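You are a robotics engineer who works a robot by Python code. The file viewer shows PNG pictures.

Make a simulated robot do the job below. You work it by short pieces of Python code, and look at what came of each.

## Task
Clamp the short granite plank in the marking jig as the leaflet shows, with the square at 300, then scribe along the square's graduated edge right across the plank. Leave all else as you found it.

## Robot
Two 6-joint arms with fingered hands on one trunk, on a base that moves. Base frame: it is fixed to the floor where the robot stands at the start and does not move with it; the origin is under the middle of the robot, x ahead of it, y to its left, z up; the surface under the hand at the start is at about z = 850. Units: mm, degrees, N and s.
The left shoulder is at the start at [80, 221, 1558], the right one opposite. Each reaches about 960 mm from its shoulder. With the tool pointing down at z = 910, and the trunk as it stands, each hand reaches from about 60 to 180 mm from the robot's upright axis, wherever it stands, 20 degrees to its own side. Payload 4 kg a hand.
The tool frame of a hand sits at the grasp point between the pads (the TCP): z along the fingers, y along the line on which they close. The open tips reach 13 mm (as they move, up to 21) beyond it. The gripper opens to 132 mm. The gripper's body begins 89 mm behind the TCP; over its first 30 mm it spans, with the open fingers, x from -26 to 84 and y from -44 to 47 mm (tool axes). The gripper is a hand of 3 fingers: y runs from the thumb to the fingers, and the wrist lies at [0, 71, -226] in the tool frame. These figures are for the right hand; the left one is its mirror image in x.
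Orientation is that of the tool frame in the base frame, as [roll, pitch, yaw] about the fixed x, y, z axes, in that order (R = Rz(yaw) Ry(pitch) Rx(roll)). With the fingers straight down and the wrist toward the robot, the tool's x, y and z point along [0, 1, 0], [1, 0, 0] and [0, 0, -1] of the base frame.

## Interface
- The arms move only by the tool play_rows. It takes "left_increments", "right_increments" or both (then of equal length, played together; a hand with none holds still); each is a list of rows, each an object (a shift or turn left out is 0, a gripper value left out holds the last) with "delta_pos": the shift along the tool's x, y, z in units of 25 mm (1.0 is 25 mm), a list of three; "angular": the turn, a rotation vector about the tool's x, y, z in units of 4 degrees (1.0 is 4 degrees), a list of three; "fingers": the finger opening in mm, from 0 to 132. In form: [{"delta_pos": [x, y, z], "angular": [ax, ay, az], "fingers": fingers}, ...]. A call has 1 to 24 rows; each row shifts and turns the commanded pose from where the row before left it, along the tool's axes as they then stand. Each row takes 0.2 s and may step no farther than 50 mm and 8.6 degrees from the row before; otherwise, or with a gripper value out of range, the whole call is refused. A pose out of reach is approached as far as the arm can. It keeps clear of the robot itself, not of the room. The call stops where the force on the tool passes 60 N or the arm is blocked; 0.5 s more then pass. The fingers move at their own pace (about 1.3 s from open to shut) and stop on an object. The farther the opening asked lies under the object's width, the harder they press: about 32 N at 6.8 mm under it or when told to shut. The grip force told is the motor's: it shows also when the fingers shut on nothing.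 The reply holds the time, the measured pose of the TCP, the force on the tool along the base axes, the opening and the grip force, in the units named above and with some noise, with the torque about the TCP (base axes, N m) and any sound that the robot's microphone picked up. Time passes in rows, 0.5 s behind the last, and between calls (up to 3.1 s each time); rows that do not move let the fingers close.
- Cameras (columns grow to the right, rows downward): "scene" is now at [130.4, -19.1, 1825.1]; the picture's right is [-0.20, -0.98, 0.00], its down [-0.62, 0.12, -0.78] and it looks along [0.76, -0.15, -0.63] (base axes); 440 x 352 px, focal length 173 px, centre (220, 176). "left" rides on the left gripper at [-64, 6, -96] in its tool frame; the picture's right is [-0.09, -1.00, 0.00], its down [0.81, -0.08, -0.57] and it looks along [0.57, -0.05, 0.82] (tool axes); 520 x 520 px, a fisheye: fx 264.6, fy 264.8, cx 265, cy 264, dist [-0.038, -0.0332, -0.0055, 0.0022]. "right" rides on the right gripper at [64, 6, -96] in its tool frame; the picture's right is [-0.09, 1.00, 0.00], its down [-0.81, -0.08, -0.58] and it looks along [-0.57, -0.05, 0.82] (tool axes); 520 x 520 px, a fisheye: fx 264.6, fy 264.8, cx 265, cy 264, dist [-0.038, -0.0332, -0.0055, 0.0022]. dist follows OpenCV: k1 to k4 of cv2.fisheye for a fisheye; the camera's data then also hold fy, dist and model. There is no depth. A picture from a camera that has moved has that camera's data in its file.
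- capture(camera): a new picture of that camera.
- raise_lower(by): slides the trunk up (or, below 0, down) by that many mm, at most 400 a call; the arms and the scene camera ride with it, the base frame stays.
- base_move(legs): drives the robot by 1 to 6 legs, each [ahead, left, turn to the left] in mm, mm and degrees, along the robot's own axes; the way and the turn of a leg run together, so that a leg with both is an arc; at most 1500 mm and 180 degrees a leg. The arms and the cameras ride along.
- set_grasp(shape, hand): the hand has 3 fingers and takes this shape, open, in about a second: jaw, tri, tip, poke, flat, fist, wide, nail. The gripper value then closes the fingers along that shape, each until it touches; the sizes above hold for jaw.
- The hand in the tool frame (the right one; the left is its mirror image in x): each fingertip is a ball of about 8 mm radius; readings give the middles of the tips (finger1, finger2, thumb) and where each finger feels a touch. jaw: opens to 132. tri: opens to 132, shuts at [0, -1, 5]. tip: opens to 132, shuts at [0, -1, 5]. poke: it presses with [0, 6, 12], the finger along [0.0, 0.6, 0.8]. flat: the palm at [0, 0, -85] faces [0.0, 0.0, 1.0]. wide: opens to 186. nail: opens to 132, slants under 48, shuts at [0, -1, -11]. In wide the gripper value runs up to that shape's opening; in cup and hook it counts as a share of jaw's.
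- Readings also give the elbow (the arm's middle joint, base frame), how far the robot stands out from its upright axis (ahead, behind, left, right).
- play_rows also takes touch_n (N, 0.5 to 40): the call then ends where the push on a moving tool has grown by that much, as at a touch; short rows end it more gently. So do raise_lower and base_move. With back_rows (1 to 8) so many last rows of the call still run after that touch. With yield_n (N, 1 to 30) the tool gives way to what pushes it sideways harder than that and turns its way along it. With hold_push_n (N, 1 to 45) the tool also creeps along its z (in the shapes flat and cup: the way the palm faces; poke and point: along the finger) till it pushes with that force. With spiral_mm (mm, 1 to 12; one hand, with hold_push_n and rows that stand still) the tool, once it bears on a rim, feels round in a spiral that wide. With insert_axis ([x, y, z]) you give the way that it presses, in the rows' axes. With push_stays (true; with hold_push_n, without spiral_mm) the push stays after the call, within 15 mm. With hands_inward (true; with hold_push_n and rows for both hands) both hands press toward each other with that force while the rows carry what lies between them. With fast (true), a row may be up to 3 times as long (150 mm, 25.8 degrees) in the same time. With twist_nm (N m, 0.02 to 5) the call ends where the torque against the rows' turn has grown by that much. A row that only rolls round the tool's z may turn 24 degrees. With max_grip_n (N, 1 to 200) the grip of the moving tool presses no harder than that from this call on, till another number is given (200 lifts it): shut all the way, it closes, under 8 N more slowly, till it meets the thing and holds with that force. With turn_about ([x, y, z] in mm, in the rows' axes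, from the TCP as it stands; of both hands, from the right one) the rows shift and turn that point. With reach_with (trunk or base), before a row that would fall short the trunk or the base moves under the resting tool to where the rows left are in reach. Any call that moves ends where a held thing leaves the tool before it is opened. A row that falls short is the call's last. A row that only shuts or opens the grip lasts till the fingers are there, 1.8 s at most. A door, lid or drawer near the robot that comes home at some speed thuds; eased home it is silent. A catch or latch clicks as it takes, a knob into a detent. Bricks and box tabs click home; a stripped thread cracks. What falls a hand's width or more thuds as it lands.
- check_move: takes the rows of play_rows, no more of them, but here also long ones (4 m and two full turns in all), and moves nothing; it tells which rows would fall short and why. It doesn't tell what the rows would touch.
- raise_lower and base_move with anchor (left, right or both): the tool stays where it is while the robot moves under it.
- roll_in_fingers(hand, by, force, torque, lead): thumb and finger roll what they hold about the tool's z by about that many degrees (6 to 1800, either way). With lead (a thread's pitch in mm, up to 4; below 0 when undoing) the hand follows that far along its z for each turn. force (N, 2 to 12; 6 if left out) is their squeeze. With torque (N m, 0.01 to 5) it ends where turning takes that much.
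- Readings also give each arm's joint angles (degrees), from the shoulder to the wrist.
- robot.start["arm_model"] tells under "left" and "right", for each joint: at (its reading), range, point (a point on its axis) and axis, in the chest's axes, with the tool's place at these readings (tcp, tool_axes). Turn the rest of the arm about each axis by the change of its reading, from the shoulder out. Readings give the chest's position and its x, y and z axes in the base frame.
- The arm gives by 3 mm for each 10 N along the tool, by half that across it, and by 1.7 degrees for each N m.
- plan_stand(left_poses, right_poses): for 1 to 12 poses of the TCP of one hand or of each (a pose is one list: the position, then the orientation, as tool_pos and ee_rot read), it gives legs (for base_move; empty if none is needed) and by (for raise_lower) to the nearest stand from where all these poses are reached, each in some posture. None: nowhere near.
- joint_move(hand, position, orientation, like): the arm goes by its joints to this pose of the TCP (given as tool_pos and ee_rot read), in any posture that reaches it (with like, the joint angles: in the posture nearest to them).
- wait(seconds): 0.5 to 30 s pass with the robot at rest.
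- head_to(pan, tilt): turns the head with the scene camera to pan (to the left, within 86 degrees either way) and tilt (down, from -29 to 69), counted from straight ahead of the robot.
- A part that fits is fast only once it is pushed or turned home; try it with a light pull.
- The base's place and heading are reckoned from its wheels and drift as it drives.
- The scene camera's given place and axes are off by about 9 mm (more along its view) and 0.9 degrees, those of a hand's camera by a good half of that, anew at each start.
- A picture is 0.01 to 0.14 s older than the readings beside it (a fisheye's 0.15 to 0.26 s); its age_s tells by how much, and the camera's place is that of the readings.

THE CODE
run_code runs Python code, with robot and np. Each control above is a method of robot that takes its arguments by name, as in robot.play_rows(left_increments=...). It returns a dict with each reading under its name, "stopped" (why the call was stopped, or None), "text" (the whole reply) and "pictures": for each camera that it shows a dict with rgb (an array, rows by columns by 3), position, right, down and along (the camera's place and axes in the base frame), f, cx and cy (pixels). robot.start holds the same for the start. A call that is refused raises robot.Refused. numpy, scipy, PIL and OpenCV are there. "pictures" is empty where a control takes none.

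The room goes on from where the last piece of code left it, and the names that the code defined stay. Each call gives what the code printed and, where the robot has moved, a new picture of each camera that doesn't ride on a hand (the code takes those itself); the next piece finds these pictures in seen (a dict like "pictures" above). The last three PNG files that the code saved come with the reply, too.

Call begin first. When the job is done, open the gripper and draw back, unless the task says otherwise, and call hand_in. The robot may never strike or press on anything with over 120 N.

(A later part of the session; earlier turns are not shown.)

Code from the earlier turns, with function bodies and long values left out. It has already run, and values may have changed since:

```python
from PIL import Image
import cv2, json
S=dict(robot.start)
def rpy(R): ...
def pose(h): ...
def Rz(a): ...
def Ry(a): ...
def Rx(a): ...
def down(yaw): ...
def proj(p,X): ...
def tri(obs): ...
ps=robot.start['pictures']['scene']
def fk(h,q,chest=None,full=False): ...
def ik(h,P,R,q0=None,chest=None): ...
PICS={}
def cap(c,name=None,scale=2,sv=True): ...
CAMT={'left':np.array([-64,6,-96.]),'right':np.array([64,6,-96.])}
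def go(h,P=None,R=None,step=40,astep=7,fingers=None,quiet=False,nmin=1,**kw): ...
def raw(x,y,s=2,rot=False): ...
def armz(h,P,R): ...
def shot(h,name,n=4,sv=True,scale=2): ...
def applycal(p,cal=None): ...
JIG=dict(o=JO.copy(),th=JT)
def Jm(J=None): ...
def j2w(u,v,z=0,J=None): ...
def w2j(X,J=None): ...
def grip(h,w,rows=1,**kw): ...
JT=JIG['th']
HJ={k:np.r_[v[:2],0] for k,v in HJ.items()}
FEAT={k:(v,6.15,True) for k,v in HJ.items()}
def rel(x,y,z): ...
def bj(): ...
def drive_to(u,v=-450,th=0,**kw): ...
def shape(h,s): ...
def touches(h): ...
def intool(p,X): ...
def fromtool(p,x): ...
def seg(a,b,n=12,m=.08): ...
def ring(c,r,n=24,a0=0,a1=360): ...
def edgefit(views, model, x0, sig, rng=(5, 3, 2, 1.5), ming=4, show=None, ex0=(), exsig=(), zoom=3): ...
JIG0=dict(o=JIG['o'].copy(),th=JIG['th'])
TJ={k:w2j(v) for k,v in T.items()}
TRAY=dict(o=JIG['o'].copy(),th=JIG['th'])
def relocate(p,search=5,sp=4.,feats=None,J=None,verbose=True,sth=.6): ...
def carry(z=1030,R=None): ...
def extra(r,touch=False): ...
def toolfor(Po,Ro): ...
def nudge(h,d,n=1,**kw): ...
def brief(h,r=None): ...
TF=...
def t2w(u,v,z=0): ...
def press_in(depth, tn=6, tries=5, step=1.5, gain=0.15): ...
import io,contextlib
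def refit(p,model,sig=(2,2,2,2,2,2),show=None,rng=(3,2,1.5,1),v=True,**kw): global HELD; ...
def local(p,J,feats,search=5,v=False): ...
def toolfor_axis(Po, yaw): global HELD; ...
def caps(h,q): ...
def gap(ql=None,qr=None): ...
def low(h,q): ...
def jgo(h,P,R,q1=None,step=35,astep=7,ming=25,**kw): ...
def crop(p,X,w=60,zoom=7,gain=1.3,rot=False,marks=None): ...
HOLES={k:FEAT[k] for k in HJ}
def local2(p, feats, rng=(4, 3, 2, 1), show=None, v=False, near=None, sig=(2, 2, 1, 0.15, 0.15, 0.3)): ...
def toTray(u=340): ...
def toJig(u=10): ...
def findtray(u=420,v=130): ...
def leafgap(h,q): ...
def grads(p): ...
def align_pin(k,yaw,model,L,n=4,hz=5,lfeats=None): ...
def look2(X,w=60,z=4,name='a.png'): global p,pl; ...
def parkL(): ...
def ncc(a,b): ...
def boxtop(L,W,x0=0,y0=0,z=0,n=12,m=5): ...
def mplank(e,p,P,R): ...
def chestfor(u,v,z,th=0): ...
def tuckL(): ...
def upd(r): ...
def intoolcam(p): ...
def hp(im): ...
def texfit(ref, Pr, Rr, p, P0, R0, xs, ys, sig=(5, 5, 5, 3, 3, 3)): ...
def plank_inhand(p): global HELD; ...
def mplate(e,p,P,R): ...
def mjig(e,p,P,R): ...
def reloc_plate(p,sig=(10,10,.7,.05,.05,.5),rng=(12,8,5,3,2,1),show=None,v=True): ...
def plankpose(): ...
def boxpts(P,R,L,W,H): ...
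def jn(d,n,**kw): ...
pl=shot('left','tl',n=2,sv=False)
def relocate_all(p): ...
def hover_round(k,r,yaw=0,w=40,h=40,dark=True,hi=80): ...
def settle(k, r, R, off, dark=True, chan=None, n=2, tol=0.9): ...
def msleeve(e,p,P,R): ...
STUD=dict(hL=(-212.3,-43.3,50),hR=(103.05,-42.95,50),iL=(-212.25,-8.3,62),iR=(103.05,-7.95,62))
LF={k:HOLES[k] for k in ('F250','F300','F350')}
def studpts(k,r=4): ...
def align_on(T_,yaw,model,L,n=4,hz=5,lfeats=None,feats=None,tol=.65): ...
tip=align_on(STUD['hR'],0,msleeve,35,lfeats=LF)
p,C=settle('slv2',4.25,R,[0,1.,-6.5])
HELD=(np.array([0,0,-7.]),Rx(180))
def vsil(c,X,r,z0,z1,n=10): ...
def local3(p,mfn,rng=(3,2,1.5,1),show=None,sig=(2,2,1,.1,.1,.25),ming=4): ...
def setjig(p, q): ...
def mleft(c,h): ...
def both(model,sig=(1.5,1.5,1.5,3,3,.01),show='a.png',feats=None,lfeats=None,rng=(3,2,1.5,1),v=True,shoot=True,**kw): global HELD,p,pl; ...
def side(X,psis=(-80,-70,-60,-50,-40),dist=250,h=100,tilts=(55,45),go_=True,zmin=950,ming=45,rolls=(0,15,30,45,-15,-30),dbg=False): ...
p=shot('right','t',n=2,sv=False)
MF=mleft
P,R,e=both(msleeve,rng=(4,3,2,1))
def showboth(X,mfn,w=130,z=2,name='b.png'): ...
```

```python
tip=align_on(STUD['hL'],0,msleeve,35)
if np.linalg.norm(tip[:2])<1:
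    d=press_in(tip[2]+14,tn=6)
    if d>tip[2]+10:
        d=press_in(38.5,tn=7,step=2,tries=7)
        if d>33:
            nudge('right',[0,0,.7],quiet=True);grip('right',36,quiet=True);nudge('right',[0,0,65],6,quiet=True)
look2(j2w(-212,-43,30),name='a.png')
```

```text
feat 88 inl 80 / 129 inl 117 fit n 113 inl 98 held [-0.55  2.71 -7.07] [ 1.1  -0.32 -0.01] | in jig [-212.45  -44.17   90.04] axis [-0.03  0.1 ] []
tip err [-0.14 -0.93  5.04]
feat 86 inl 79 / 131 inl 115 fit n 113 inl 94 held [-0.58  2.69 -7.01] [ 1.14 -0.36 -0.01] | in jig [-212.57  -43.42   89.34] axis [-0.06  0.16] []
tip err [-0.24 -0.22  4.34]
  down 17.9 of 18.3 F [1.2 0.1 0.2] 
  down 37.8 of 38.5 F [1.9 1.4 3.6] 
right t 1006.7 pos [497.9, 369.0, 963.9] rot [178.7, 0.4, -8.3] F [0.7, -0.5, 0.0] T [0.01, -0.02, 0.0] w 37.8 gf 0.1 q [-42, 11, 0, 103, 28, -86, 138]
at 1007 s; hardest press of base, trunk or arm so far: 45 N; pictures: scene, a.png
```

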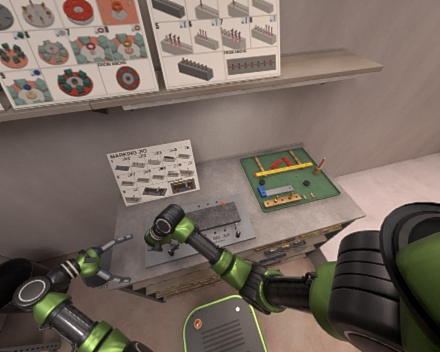

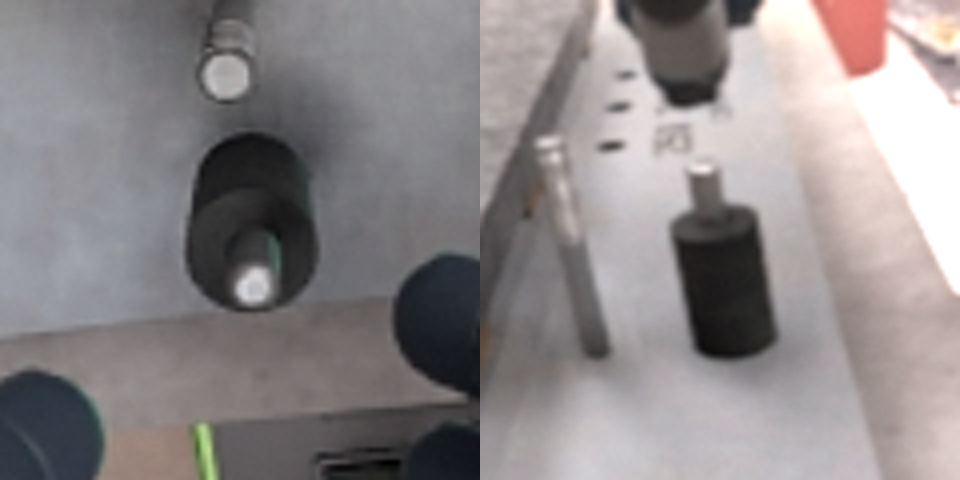

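```python
nudge('left',[0,40,40],2,quiet=True);parkL();MF=None
print('blue',(lambda t:(w2j(t[0],JIG0),t[1]))(tri([(ps,*raw(583,988,3)),(PICS['sc1'],*raw(680,763,3)),(PICS['sc0'],*raw(620,611,3)),(PICS['sc2'],*raw(615,670,3)),(PICS['sc3'],*raw(737,727,3))])))
print('corner',(lambda t:(w2j(t[0],JIG0),t[1]))(tri([(ps,*raw(175,970,3)),(PICS['sc1'],*raw(357,658,3)),(PICS['sc0'],*raw(322,535,3)),(PICS['sc2'],*raw(299,832,3))])))
carry(990);jgo('right',rel(520,-380,1040),down(JT)@Ry(20),quiet=True)
upd(robot.head_to(pan=0,tilt=62));p=cap('scene','sc4',1,sv=False)
Image.fromarray(cv2.resize(p['rgb'][130:300,100:380],None,fx=4,fy=4,interpolation=cv2.INTER_CUBIC)).save('a.png');print(w2j(p['position']),bj())
```

```text
park low 976 leaf 289
blue (array([  53.22,  -72.35, -599.6 ]), [array([-1.4,  0.1]), array([-0.6,  0.1]), array([ 1.1, -0.3]), array([-0.1, -1.2]), array([-0.8,  1.1])])
corner (array([-501.5 , -113.64,  -58.35]), [array([-1.5,  0.6]), array([-1. ,  0.7]), array([ 1.4, -0.6]), array([ 0.2, -0.4])])
Traceback (most recent call last):
  File "code114", line 5, in <module>
    carry(990);jgo('right',rel(520,-380,1040),down(JT)@Ry(20),quiet=True)
               ~~~^^^^^^^^^^^^^^^^^^^^^^^^^^^^^^^^^^^^^^^^^^^^^^^^^^^^^^^
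  File "code69", line 5, in jgo
    if e>2: raise RuntimeError('no ik %s %s'%(q1,e))
            ^^^^^^^^^^^^^^^^^^^^^^^^^^^^^^^^^^^^^^^^
RuntimeError: no ik [  31.89   11.86    0.    111.17   51.16 -116.     79.64] 11.297316883194263
at 1012 s; hardest press of base, trunk or arm so far: 45 N; pictures: scene
```

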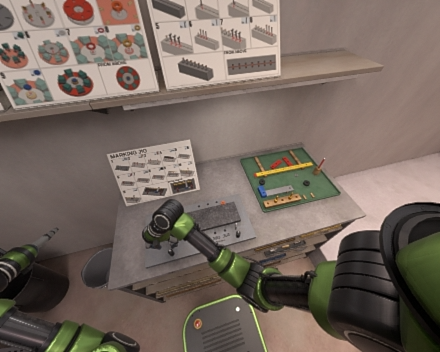

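```python
upd(robot.head_to(pan=-15,tilt=52))
def elb(h,q,ch): return np.round(w2j(fk(h,q,ch,True)[2][3]))
for nm,(u,v),yaw,seeds in [('s1',(499,354),-64.6,[5,45,0,50,20,-60,150]),('s2 0',(584,345),5.4,[5,45,0,50,40,-80,80]),('s2 180',(584,345),185.4,[-5,45,0,50,-40,-80,-80]),('w2',(410,337),-70,[5,45,0,50,20,-60,150])]:
  for ub in (260,340):
    for zc in (1300,1220):
        ch=chestfor(ub,-408,zc);q,e=ik('right',t2w(u,v,-10),down(JT+yaw),seeds,ch);q2,e2=ik('right',t2w(u,v,50),down(JT+yaw),q,ch);print(nm,ub,zc,np.round(q),round(e,1),elb('right',q,ch),np.round(q2[[3,5]]),round(e2,1))
```

```text
s1 260 1300 [  6.  41.   0.  63.  20. -69. 149.] 0.0 [501. -51. 168.] [ 69. -77.] 0.0
s1 260 1220 [  6.  44.   0.  71.  19. -80. 153.] 0.0 [502. -36. 105.] [ 74. -86.] 0.0
s1 340 1300 [ -2.  41.   0.  64.  16. -67. 156.] 0.0 [545. -51. 167.] [ 70. -75.] 0.0
s1 340 1220 [ -2.  44.   0.  71.  15. -78. 159.] 0.0 [545. -36. 104.] [ 74. -85.] 0.0
s2 0 260 1300 [ 15.  67.   0.  12.  37. -93.  68.] 4.9 [569.  25. 317.] [  29. -105.] 0.0
s2 0 260 1220 [  15.   64.    0.   33.   39. -108.   79.] 0.0 [567.  18. 214.] [  39. -114.] 0.0
s2 0 340 1300 [  9.  59.   0.  29.  39. -97.  78.] 0.0 [606.  14. 267.] [  41. -105.] 0.0
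s2 0 340 1220 [   9.   58.    0.   44.   41. -108.   87.] 0.0 [606.  12. 182.] [  48. -113.] 0.0
s2 180 260 1300 [  4.  52.   0.  43. -39. -88. -99.] 0.0 [495.  -6. 225.] [ 51. -95.] 0.0
s2 180 260 1220 [   4.   53.    0.   53.  -40.  -97. -107.] 0.0 [495.  -1. 154.] [  57. -103.] 0.0
s2 180 340 1300 [ -3.  52.   0.  42. -40. -92. -94.] 0.0 [536.  -6. 226.] [  51. -100.] 0.0
s2 180 340 1220 [  -3.   53.    0.   53.  -41. -102. -102.] 0.0 [536.  -0. 155.] [  57. -107.] 0.0
w2 260 1300 [ -3.  37.   0.  70.  11. -68. 164.] 0.0 [459. -68. 151.] [ 75. -76.] 0.0
w2 260 1220 [ -3.  41.   0.  77.  10. -79. 166.] 0.0 [458. -50.  89.] [ 80. -86.] 0.0
w2 340 1300 [-11.  39.   0.  66.   6. -66. 172.] 0.0 [504. -63. 160.] [ 72. -74.] 0.0
w2 340 1220 [-11.  43.   0.  73.   5. -77. 173.] 0.0 [500. -47.  98.] [ 76. -84.] 1.0
at 1013 s; hardest press of base, trunk or arm so far: 45 N; pictures: scene
```

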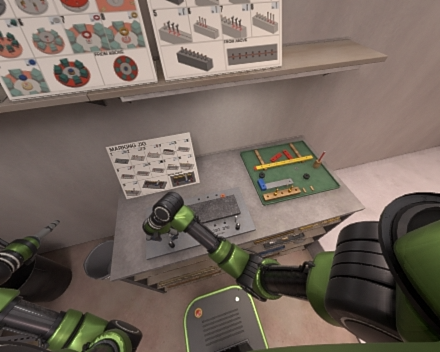

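```python
tuckL()
toTray(290);drive_to(290,-410)
jgo('right',t2w(500,230,150),down(JT-30)@Ry(20),quiet=True)
r=upd(robot.raise_lower(by=1310-S['chest position'][2],anchor='right'));extra(r);print(bj(),S['chest position'])
for k in ('s1h','s1m','s2h','s2m'): TF[k]=(TJ[k],4.6,True)
TF['washer']=(np.array([582.9,237.8,-13.7]),4.2,True);TF['washer2']=(TJ['washer2'],4.2,True)
p=shot('right','t',n=2,sv=False);relocate(p,12,10,TF,TRAY,verbose=False);relocate(p,3,3,TF,TRAY)
def mstrap(e,p,P,R):
    L0_,L1,W,r=e if len(e) else STD
    return np.vstack([boxtop(L0_+L1,W,(L1-L0_)/2,0,n=16),ring((0,0,0),r),ring((-35,0,0),r)])
STD=(47,47,26,4.6)
grip('right',66,quiet=True)
A,B=t2w(*TJ['s1m']),t2w(*TJ['s1h']);yaw=np.degrees(np.arctan2(*(A-B)[1::-1]));R=down(yaw)
G=A-R@np.array([0,17,0])
jgo('right',G+[0,0,100],R,quiet=True);go('right',G+[0,0,40],R,step=12)
p=shot('right','t',n=2);relocate(p,4,3,TF,TRAY)
Ps,Rs,STD=edgefit([p],mstrap,(t2w(*TJ['s1m']),Rz(yaw)),[2,2,1,.05,.05,1],ex0=STD,exsig=(2,2,1,.3),rng=(3,2,1));print(intool(p,Ps))
```

```text
[ 23.   4.   0. 136.  49. -77.  72.] 4.076437930232936e-13
base [ 22.6 -75.1  -7.6] stop None
base [ 66.6 -75.2  -8.1] stop None
(array([ 289.57, -407.56]), np.float64(0.12841844772159483)) [66.5, -72.2, 1311.7]
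reloc ['ruleL', 'ruleR', 'sqS', 'sqB', 's1h', 's1m', 's2h', 's2m', 'washer', 'washer2'] [-0.01 -0.    0.02  0.  ] rms 0.16 {'o': array([512.11, 150.16, 873.55]), 'th': np.float64(-8.298679359609583)}
right t 1034.0 pos [806.3, -387.9, 908.4] rot [-179.8, 0.0, -72.9] F [0.1, 0.2, 0.1] T [-0.01, 0.03, -0.03] w 65.6 gf 0.0 q [2, 45, 0, 62, 18, -71, 152] 
reloc ['ruleL', 'sqB', 's1h', 's1m', 's2h', 's2m', 'washer', 'washer2'] [ 0.58  0.98 -0.03 -0.02] rms 0.28 {'o': array([512.85, 151.22, 873.52]), 'th': np.float64(-8.316193495791682)}
fit n 90 inl 90 x [-0.03  0.08  0.16 -0.    0.    0.12 46.79 47.72 25.6   4.58] sd [0.17 0.03 0.32 0.05 0.05 0.06 0.13 0.16 0.08 0.03]
[ 1.16 16.97 39.24]
at 1035 s; hardest press of base, trunk or arm so far: 45 N; pictures: scene, t.png
```

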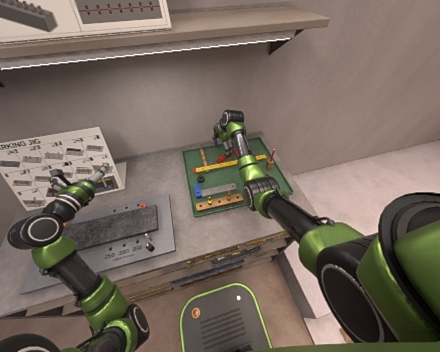

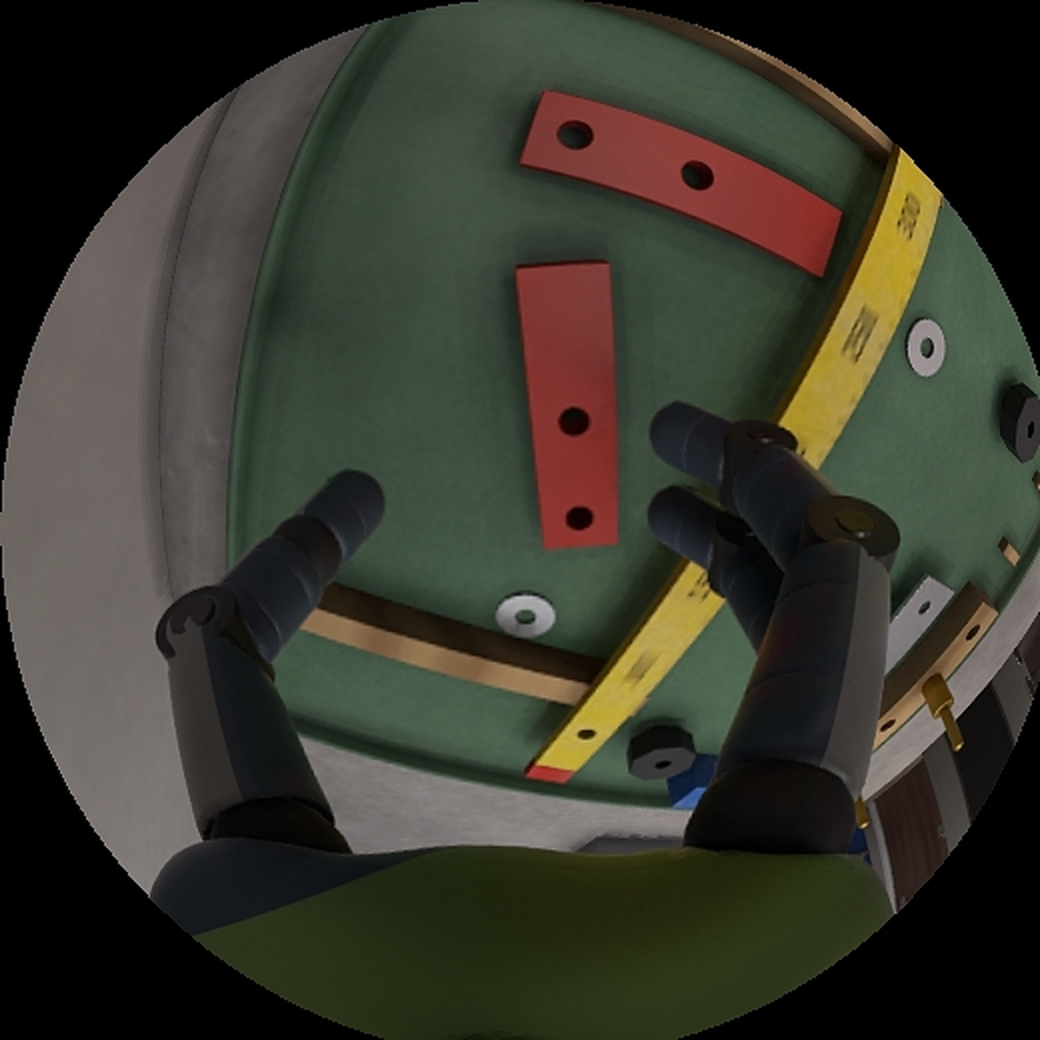

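```python
G=Ps-R@np.array([0,15.5,0])
go('right',G+[0,0,14],R,step=5,touch_n=3,quiet=True);assert not S['stopped']
p=shot('right','t',n=2,sv=False)
Ps,Rs,_=edgefit([p],mstrap,(Ps,Rs),[2,2,2,.05,.05,1],rng=(4,3,2,1));e=intool(p,Ps);print(e)
nudge('right',R@np.array([e[0],e[1]-15.5,0]),quiet=True)
nudge('right',[0,0,-(e[2]-3.7)-2],12,touch_n=2.5);touches('right')
for w in (58,50,42,34): grip('right',w,quiet=True,max_grip_n=8)
grip('right',0,max_grip_n=15);touches('right');print(S['right_fingertips'])
p=shot('right','t',n=2)
```

```text
fit n 90 inl 90 x [ 0.73 -0.93  0.29 -0.   -0.01  0.03] sd [0.06 0.02 0.11 0.05 0.05 0.05]
[-1.67 16.83 15.35]
right t 1041.2 pos [805.1, -389.9, 871.3] rot [-179.8, 0.0, -72.9] F [0.2, 0.1, -0.9] T [0.02, -0.01, -0.03] w 65.6 gf 0.0 q [2, 44, 0, 58, 19, -66, 151] 
right t 1047.2 pos [805.2, -389.5, 871.0] rot [-179.8, 0.0, -72.9] F [0.1, -0.2, -0.3] T [0.0, -0.05, 0.0] w 23.3 gf 15.0 q [2, 44, 0, 58, 19, -66, 151] 
right_touch [[11.7, 13.7, 5.2], [-11.6, 13.7, 4.8], [0.0, -12.1, 3.1]]
[[12.0, 20.1, 5.2], [-12.6, 18.8, 5.1], [0.3, -18.0, 2.5]]
at 1048 s; hardest press of base, trunk or arm so far: 45 N; pictures: scene, t.png
```

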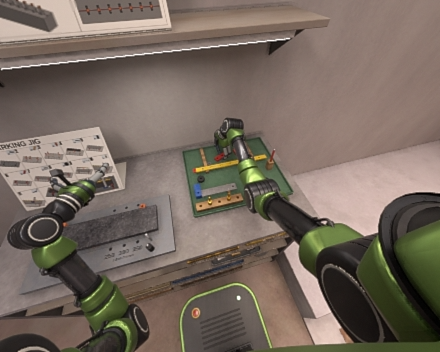

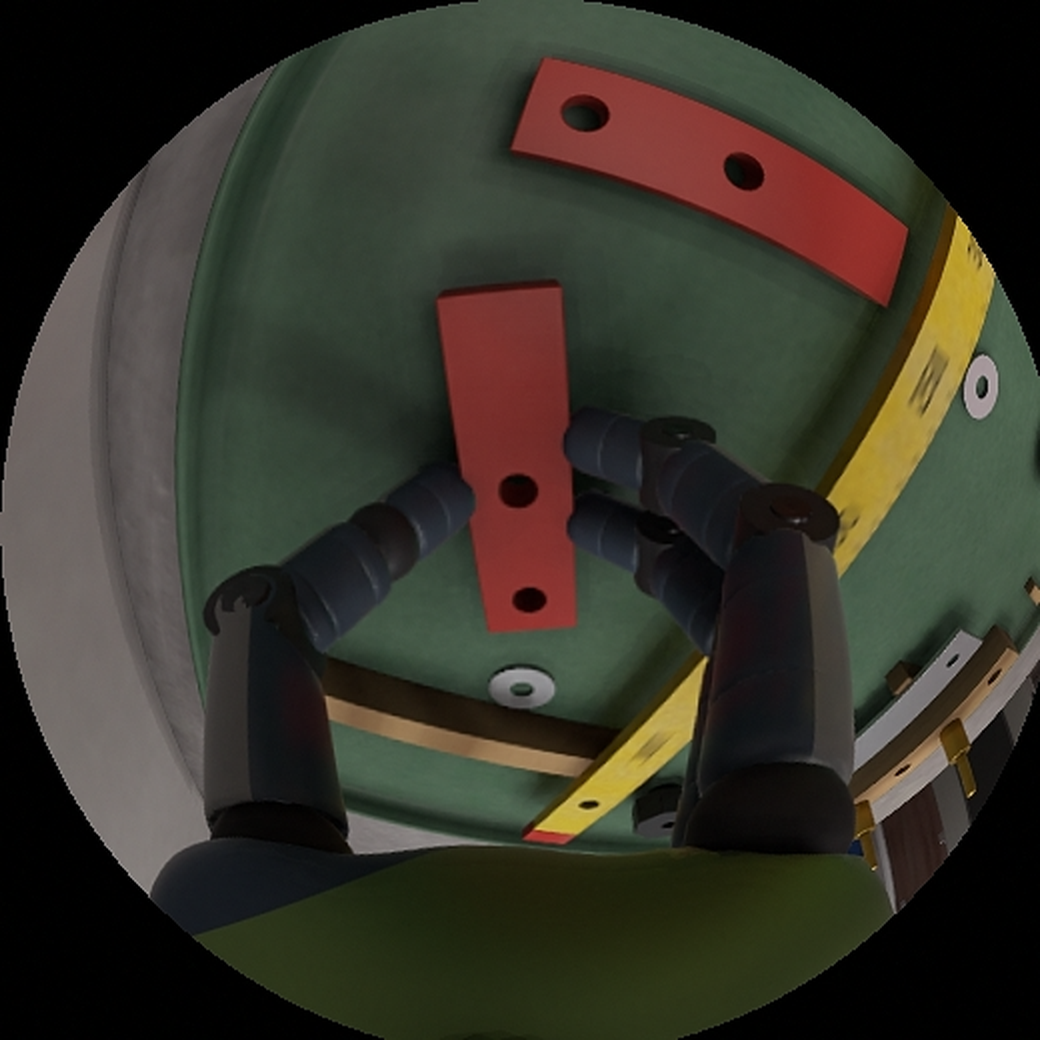

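```python
nudge('right',R@np.array([-4,-18,0]),6,quiet=True)
grip('right',40,quiet=True);nudge('right',[0,0,40],4,quiet=True)
shape('right','nail');grip('right',38,quiet=True);print(S['right_fingertips'])
p=shot('right','t',n=2,sv=False)
Ps,Rs,_=edgefit([p],mstrap,(fromtool(p,[0,1,43]),Rz(yaw)),[4,4,3,.05,.05,2],rng=(8,5,3,2,1));print(intool(p,Ps),w2j(Ps,TRAY))
def nail_pick(C,R,top,gn,model=None,push=3):
    # C: the middle of the thing's top face, 'top' mm above the floor
    G=np.array(C)-[0,0,top]
    go('right',G+[0,0,14],R,step=6,touch_n=3,quiet=True);assert not S['stopped']
    return G
G=nail_pick(Ps,down(np.degrees(np.arctan2(Rs[1,0],Rs[0,0]))),10.3,12)
p=shot('right','t',n=2,sv=False)
Ps,Rs,_=edgefit([p],mstrap,(Ps,Rs),[2,2,2,.05,.05,1],rng=(4,3,2,1));e=intool(p,Ps);print(e)
nudge('right',R@np.array([e[0],e[1],0]),quiet=True)
nudge('right',[0,0,-22],22,touch_n=3);touches('right')
p=shot('right','t',n=2)
Ps,Rs,_=edgefit([p],mstrap,(Ps,Rs),[2,2,2,.05,.05,1],rng=(4,3,2,1));e=intool(p,Ps);print(e)
```

```text
[[11.7, 27.0, -10.6], [-11.7, 26.1, -10.8], [0.0, -28.3, -12.1]]
fit n 90 inl 90 x [ 0.7  -0.82  1.64 -0.    0.   -0.59] sd [0.07 0.03 0.15 0.05 0.05 0.06]
[ 0.69  1.82 41.36] [482.7  380.82  -4.38]
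fit n 90 inl 90 x [-0.66 -0.09 -0.49  0.   -0.03 -0.06] sd [0.06 0.02 0.1  0.05 0.06 0.05]
[-0.2  -1.31  3.35]
right t 1065.4 pos [820.9, -381.4, 854.5] rot [180.0, 0.1, -73.2] F [0.1, 1.4, 1.5] T [-0.01, -0.06, 0.02] w 38.4 gf 0.0 q [1, 47, 0, 49, 19, -60, 150] STOP
   > stopped in row 22 (right hand): the force on the tool changed by as much as was asked; the commanded pose now lies on the row's line, as far along as the tool got
right_touch [None, None, [0.9, -28.2, -1.1]]
fit n 90 inl 87 x [ 1.44  0.89  0.22 -0.    0.   -0.01] sd [0.05 0.02 0.08 0.05 0.05 0.04]
[  0.38   0.11 -14.27]
at 1066 s; hardest press of base, trunk or arm so far: 45 N; pictures: scene, t.png
```

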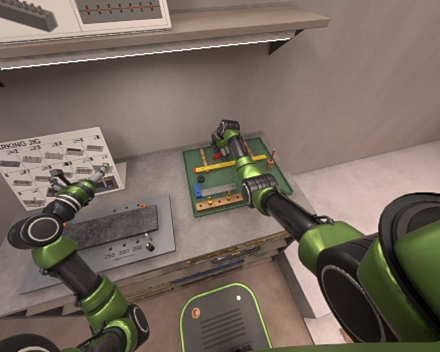

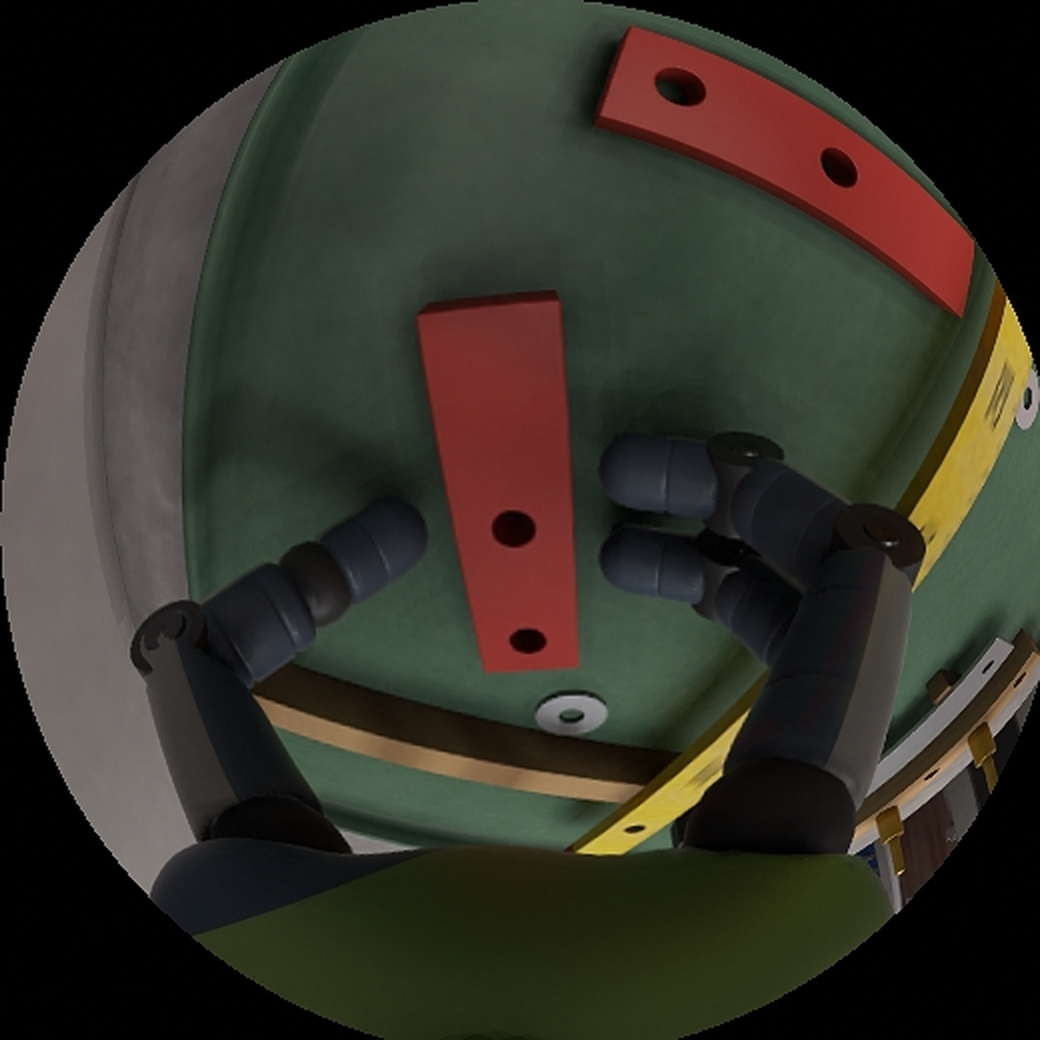

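```python
grip('right',0,max_grip_n=14);touches('right');print(S['right_fingertips'])
nudge('right',[0,0,32],4)
p=shot('right','t',n=2,sv=False);touches('right')
HELD=(np.array([0,0,-14.5]),Rx(180));_=refit(p,mstrap,(2,2,2,4,3,2),rng=(5,3,2,1),show='a.png',zoom=3)
for k in ('s1h','s1m'): TF.pop(k)
```

```text
right t 1067.7 pos [819.4, -382.1, 854.7] rot [179.8, 0.1, -73.3] F [0.1, -0.5, -0.4] T [0.0, 0.0, 0.0] w 23.3 gf 13.3 q [1, 47, 0, 49, 19, -60, 150] 
right_touch [[11.2, 14.4, -11.0], [-11.4, 13.9, -11.8], [0.4, -11.7, -12.7]]
[[12.0, 18.7, -11.2], [-11.8, 18.8, -11.7], [0.0, -18.6, -13.0]]
right t 1068.9 pos [819.9, -381.2, 885.5] rot [179.8, 0.1, -73.3] F [-0.8, 0.6, -0.5] T [0.0, 0.02, -0.01] w 23.0 gf 14.1 q [1, 47, 0, 54, 18, -65, 152] 
right_touch [[10.5, 14.0, -12.4], [-12.3, 14.6, -10.6], [0.6, -11.9, -13.2]]
held [  0.06   0.64 -15.42] [ 2.01 -1.02  0.  ] fit n 84 inl 79
at 1070 s; hardest press of base, trunk or arm so far: 45 N; pictures: scene, a.png
```

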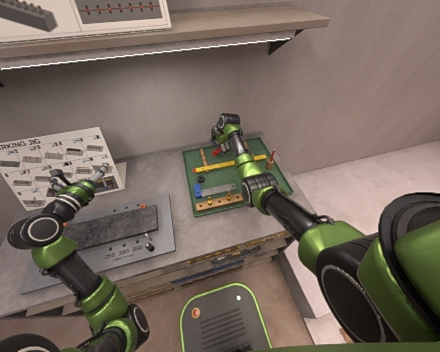

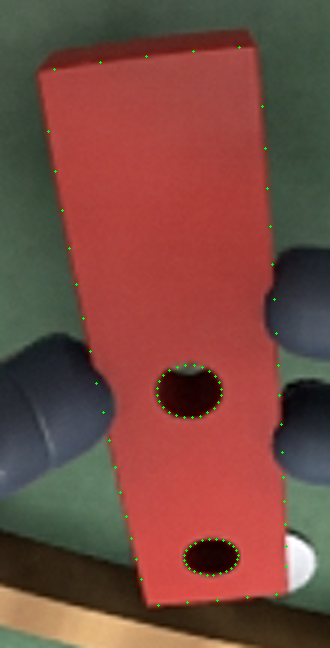

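```python
r=upd(robot.raise_lower(by=1440-S['chest position'][2]));extra(r)
jgo('right',rel(530,-180,1030),down(JT)@Ry(20),quiet=True)
drive_to(290,-445);parkL();drive_to(-90,-445)
jgo('right',*toolfor(j2w(-130,-8,150),Rz(JIG['th'])),quiet=True)
p=shot('right','t',n=2,sv=False);relocate(p,search=14,sp=10);reloc_plate(p,sig=(6,6,1,.02,.02,.5),rng=(5,3,2,1));refit(p,mstrap,rng=(6,4,2,1))
go('right',*toolfor(j2w(-212.25,-8.3,110),Rz(JIG['th'])),step=15,quiet=True)
go('right',*toolfor(j2w(-212.25,-8.3,86),Rz(JIG['th'])),step=10)
side(j2w(-212,-20,60),psis=(-95,-105,-85,-115),h=70,dist=265,zmin=950)
STH=11.5
def mstrap2(e,p,P,R):
    if p['hand']=='right': return mstrap((),p,P,R)
    th,=e if len(e) else (STH,)
    L0_,L1,W,r=STD
    return np.vstack([seg((-L0_,W/2,-th),(L1,W/2,-th),20),seg((-L0_,W/2,0),(-L0_,W/2,-th),6),seg((L1,W/2,0),(L1,W/2,-th),6),seg((-L0_,-W/2,0),(-22,-W/2,0),8),seg((L1,-W/2,0),(22,-W/2,0),8),seg((-L0_,-W/2,0),(-L0_,W/2,0),5),seg((L1,-W/2,0),(L1,W/2,0),5)])
def mleft(c,h):
    o=[seg((-331.9,-69.5,0),(-60,-69.5,0),40,.02),seg((-331.9,-69.5,0),(-331.9,185,0),40,.02),ring(HJ['F250'],6.15,12)]
    if h=='left': o+=[vsil(c,STUD['iL'],4,3,58,20),vsil(c,STUD['hL'],4,38,48,6),vsil(c,STUD['hL'],11,3,32,10)]
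    return np.vstack(o)
MF=mleft
P,R,e=both(mstrap2,sig=(1.5,1.5,1.5,2,2,1),ex0=(STH,),exsig=(1,));showboth([-212,-20,40],mleft,w=200,z=1)
```

```text
base [ 27.4 -70.1  -8.2] stop None
park low 1063 leaf 264
base [ 84.8 294.8  -8.7] stop None
reloc ['F250', 'F300', 'F350'] [ 2.39 -7.17 -0.8  -0.09] rms 0.03 {'o': array([513.6 , 145.91, 872.84]), 'th': np.float64(-8.318493247842257)}
fit n 83 inl 75 x [ 0.09 -0.17 -0.16 -0.   -0.01 -0.07] sd [0.08 0.08 0.12 0.02 0.02 0.03]
held [  0.58   0.43 -15.24] [ 1.2  -0.14  0.17] fit n 83 inl 79 
right t 1088.4 pos [536.4, 356.7, 942.9] rot [179.2, -0.1, -8.4] F [0.1, 0.6, -1.6] T [0.05, -0.01, 0.0] w 21.7 gf 14.1 q [-39, 13, 0, 98, 30, -85, 133] 
  side -95 55 15 [ 45.  -4.   0. 109.  73. -95. 160.] gap 71 low 959 leaf 264
feat 43 inl 40 / 124 inl 106 fit n 137 inl 118 held [  0.14   0.23 -14.57] [ 2.71  0.84 -0.07] | in jig [-212.14   -7.02   84.43] axis [2.08 0.62] [12.54]
at 1095 s; hardest press of base, trunk or arm so far: 45 N; pictures: scene, a.png, b.png
```

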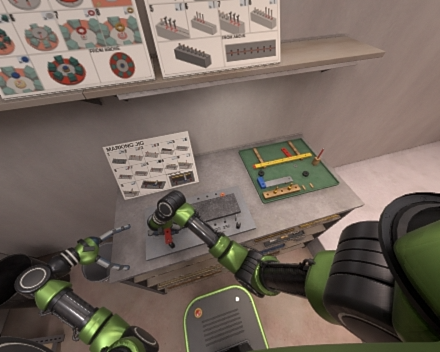

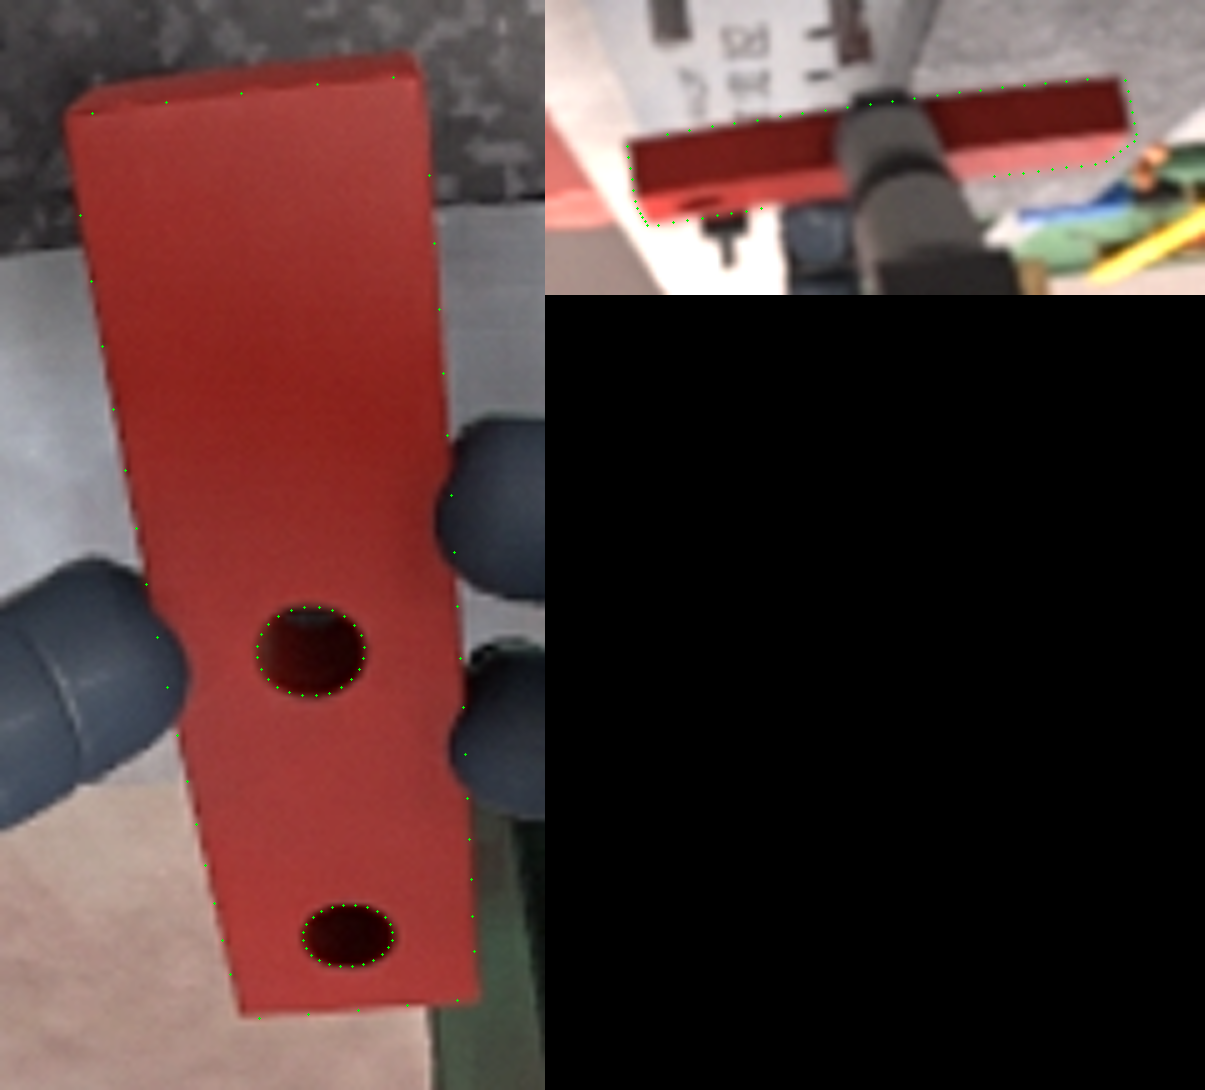

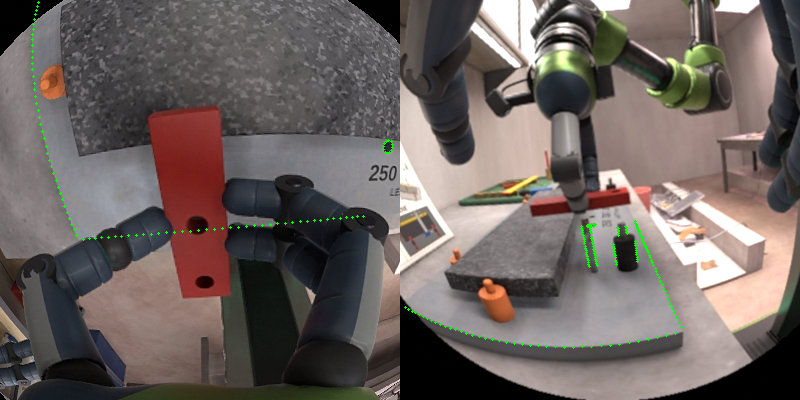

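```python
STH=12
def align_flat(T_,yaw,model,th,n=4,hz=4,tol=.6,atol=.5,sig=(1.5,1.5,1.5,1,1,1),**kw):
    T_=np.array(T_,float)
    for i in range(n):
        go('right',*toolfor(j2w(*(T_+[0,0,th+hz])),Rz(JIG['th']+yaw)),step=8,astep=3,quiet=True)
        P,R,e=both(model,sig=sig,v=False,**kw);tip=P-R[:,2]*th-T_;a=rpy(Rz(90+yaw).T@R);print('err',tip,'ang',a,'feat',PICS['aL']['nfeat'],'/',PICS['bL']['nfeat'])
        if np.linalg.norm(tip[:2])<tol and abs(a[2])<atol and np.abs(a[:2]).max()<1.5: break
    return tip
tip=align_flat(STUD['iL'],0,mstrap2,12,show=None)
if np.linalg.norm(tip[:2])<1:
    d=press_in(tip[2]+8,tn=5)
    P,R,e=both(mstrap2,sig=(1.5,1.5,1.5,1,1,1),show=None);print(rpy(Rz(90).T@R))
look2(j2w(-212,-20,60),w=80,z=3)
```

```text
err [ 0.74 -0.05  5.03] ang [-1.28  0.35  0.48] feat 51 inl 46 / 127 inl 106
err [ 0.15 -0.41  4.12] ang [-0.54  0.79  0.01] feat 45 inl 40 / 126 inl 108
  down 12.0 of 12.1 F [ 0.3  0.5 -1.4] 
feat 42 inl 39 / 123 inl 94 fit n 129 inl 115 held [  0.48   0.31 -15.24] [ 1.62  0.4  -0.  ] | in jig [-213.3    -7.22   67.28] axis [-0.46 -0.24] []
[-0.46 -0.24 -0.53]
right t 1108.3 pos [536.8, 357.6, 924.6] rot [178.0, -0.6, -8.9] F [-0.2, 0.3, -0.2] T [-0.01, 0.03, 0.01] w 21.8 gf 13.8 q [-39, 13, 0, 96, 28, -83, 132]
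at 1108 s; hardest press of base, trunk or arm so far: 45 N; pictures: scene, a.png
```

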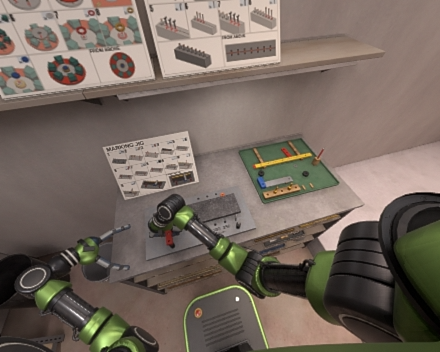

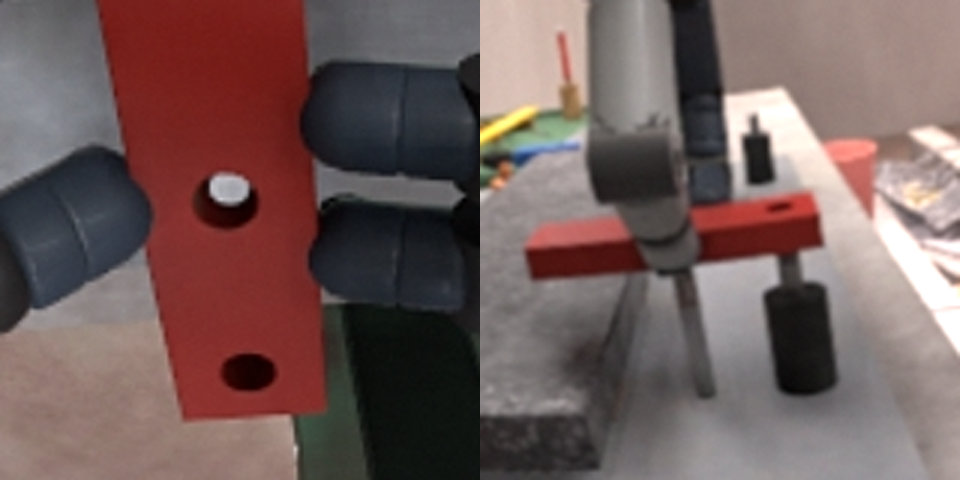

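```python
nudge('right',Jm()@np.array([.5,-.3,0]),quiet=True)
d=press_in(22,tn=5)
look2(j2w(-212,-20,50),w=80,z=3,name='b.png')
if d>17:
    grip('right',40,quiet=True);nudge('right',[0,0,50],5,quiet=True);look2(j2w(-212,-20,45),w=80,z=3)
```

```text
> stopped in row 15 (right hand): the force on the tool changed by as much as was asked; the commanded pose now lies on the row's line, as far along as the tool got
  down 19.2 of 22.0 F [-3.1  0.9  1.4] stop
   > stopped in row 2 (right hand): the force on the tool changed by as much as was asked; the commanded pose now lies on the row's line, as far along as the tool got
  down 18.3 of 22.0 F [ 0.4 -1.2 -0.3] stop
   > stopped in row 3 (right hand): the force on the tool changed by as much as was asked; the commanded pose now lies on the row's line, as far along as the tool got
  down 18.4 of 22.0 F [ 0.7 -0.2  1.4] stop
  down 19.4 of 22.0 F [-2.2 -0.4  6.1] 
right t 1121.2 pos [537.2, 356.6, 905.1] rot [178.2, -0.7, -8.9] F [-1.7, 0.0, 5.0] T [0.05, -0.07, 0.0] w 23.2 gf 13.9 q [-39, 12, 0, 93, 29, -80, 130] 
right t 1126.7 pos [534.6, 356.3, 951.7] rot [178.0, -0.5, -8.9] F [-0.5, 0.2, -1.2] T [0.0, -0.01, -0.02] w 39.8 gf 0.1 q [-39, 14, 0, 99, 28, -86, 134]
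at 1127 s; hardest press of base, trunk or arm so far: 45 N; pictures: scene, b.png, a.png
```

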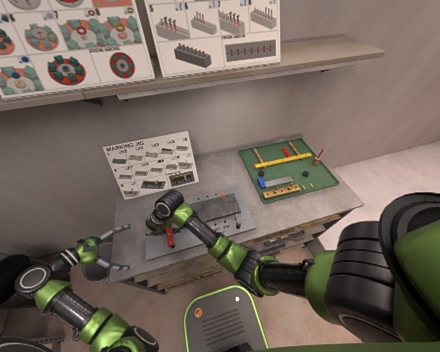

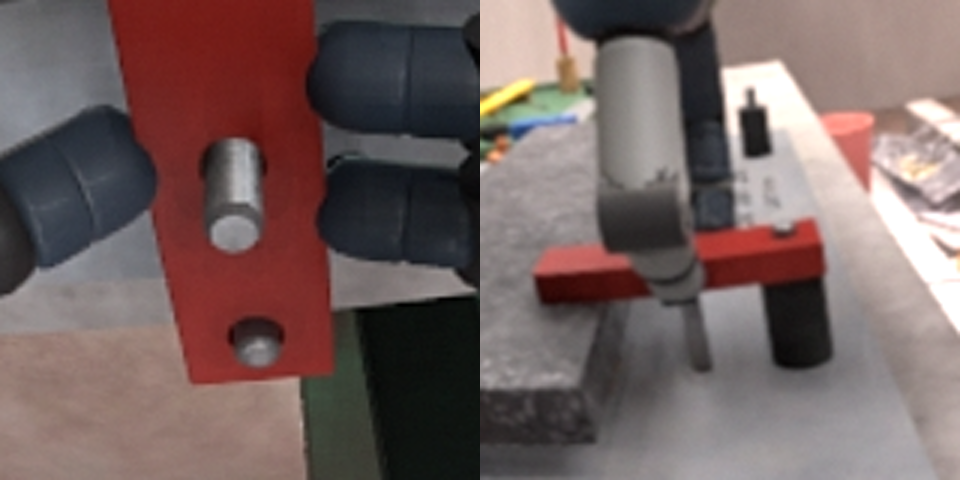

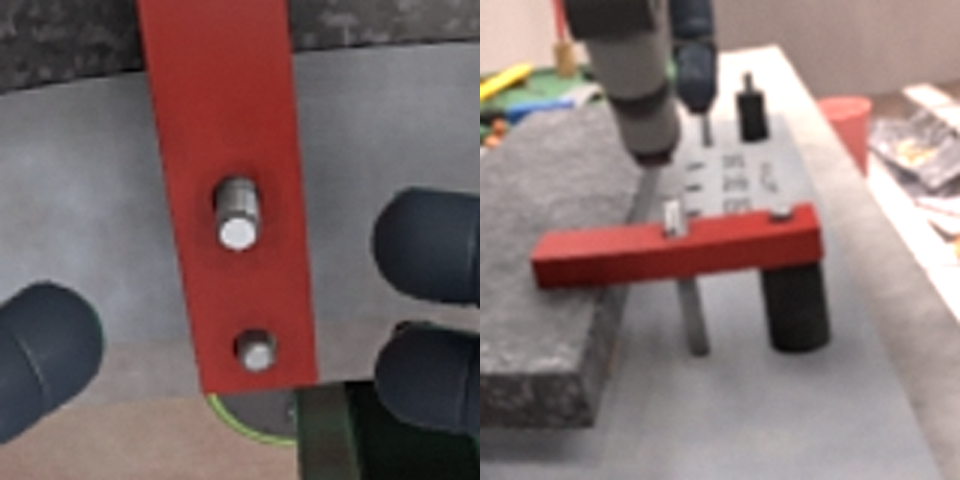

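```python
MF=None;nudge('left',[0,40,50],3,quiet=True);tuckL()
shape('right','jaw');grip('right',66,quiet=True)
toTray(280);drive_to(280,-410)
R=down(JT+185.4)@Ry(-10);P=t2w(560,250,150);q,e=ik('right',P,R,[0,30,0,70,-40,-90,-96]);print(np.round(q),e)
q0=np.array(S['right_joint angles'])
for t in np.linspace(0,1,9):
    qq=q0+(q-q0)*t;print(np.round(qq),np.round(w2j(fk('right',qq)[0],TRAY)),round(low('right',qq)),round(gap(qr=qq)))
```

```text
[ 23.   4.   0. 136.  49. -78.  72.] 1.6423897932502463e-13
base [ 29.5 -57.   -8.6] stop None
base [ 67.  -70.8  -8.5] stop None
[  -1.   29.    0.   87.  -40. -100. -104.] 3.797186910114316e-13
[   0.    6.    0.  121.   42. -103.  101.] [433. 114. 159.] 1005 312
[  -0.    8.    0.  117.   32. -102.   75.] [465. 174. 165.] 1012 312
[  -0.   11.    0.  113.   21. -102.   50.] [485. 224. 178.] 1013 312
[  -0.   14.    0.  108.   11. -101.   24.] [493. 261. 189.] 1016 312
[  -1.   17.    0.  104.    1. -101.   -1.] [493. 285. 191.] 1016 312
[  -1.   20.    0.  100.   -9. -101.  -27.] [493. 296. 183.] 1011 312
[  -1.   23.    0.   95.  -19. -100.  -52.] [502. 292. 167.] 1004 312
[  -1.   26.    0.   91.  -30. -100.  -78.] [524. 276. 153.] 1000 312
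[  -1.   29.    0.   87.  -40. -100. -104.] [560. 250. 150.] 997 312
at 1143 s; hardest press of base, trunk or arm so far: 45 N; pictures: scene
```

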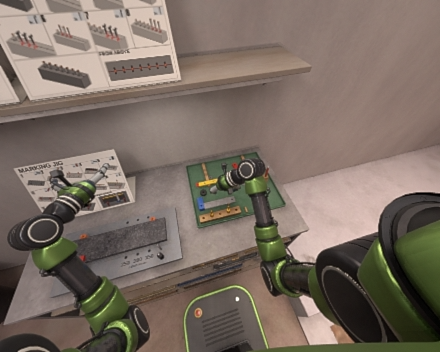

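```python
jgo('right',P,R,q,quiet=True)
yaw=JT+185.4;R=down(yaw)
P0,R0=pose('right');jgo('right',t2w(565,300,110),R@Ry(-6),quiet=True)
r=upd(robot.raise_lower(by=1330-S['chest position'][2],anchor='right'));extra(r);brief('right')
p=shot('right','t',n=2,sv=False);relocate(p,12,10,TF,TRAY,verbose=False);relocate(p,3,3,TF,TRAY)
A,B=t2w(*TJ['s2m']),t2w(*TJ['s2h']);yaw=np.degrees(np.arctan2(*(A-B)[1::-1]));R=down(yaw)
G=A+R@np.array([0,15.5,0]);print(armz('right',G,R))
go('right',G+[0,0,35],R,step=12)
p=shot('right','t',n=2);relocate(p,4,3,TF,TRAY)
Ps,Rs,_=edgefit([p],mstrap,(t2w(*TJ['s2m']),Rz(yaw)),[2,2,1,.05,.05,1],rng=(3,2,1));print(intool(p,Ps))
```

```text
right t 1154.5 pos [729.1, -448.5, 986.1] rot [179.7, 5.8, 177.1] F [0.3, -0.2, 0.3] T [-0.03, -0.01, -0.02] w 65.4 gf 0.0 q [-1, 42, 0, 77, -41, -105, -108] 
reloc ['knob1', 'ruleL', 'ruleR', 's2m', 'washer', 'washer2'] [-0.   -0.01  0.01 -0.  ] rms 0.23 {'o': array([512.55, 147.14, 874.05]), 'th': np.float64(-8.368306124195161)}
(np.float64(2.7508275996349453e-13), array([ 445., -348., 1165.]), array([ 550., -363., 1117.]), array([ 779., -396., 1095.]), array([ 776., -441., 1042.]), array([ -0.42,  58.14,   0.  ,  26.48, -40.19, -82.55, -90.58]))
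right t 1157.6 pos [774.7, -468.1, 902.9] rot [-179.8, 0.1, 177.0] F [-0.3, 0.2, 0.5] T [0.03, 0.03, -0.01] w 65.4 gf 0.0 q [0, 53, 0, 42, -40, -90, -97] 
reloc ['ruleR', 's2h', 's2m', 'washer', 'washer2'] [ 0.35 -1.33 -1.23 -0.04] rms 0.25 {'o': array([513.37, 146.01, 872.82]), 'th': np.float64(-8.41247211282824)}
fit n 89 inl 85 x [-0.01  0.03  0.05  0.01 -0.   -0.04] sd [0.11 0.04 0.2  0.05 0.05 0.06]
[ -0.35 -14.92  34.65]
at 1159 s; hardest press of base, trunk or arm so far: 45 N; pictures: scene, t.png
```

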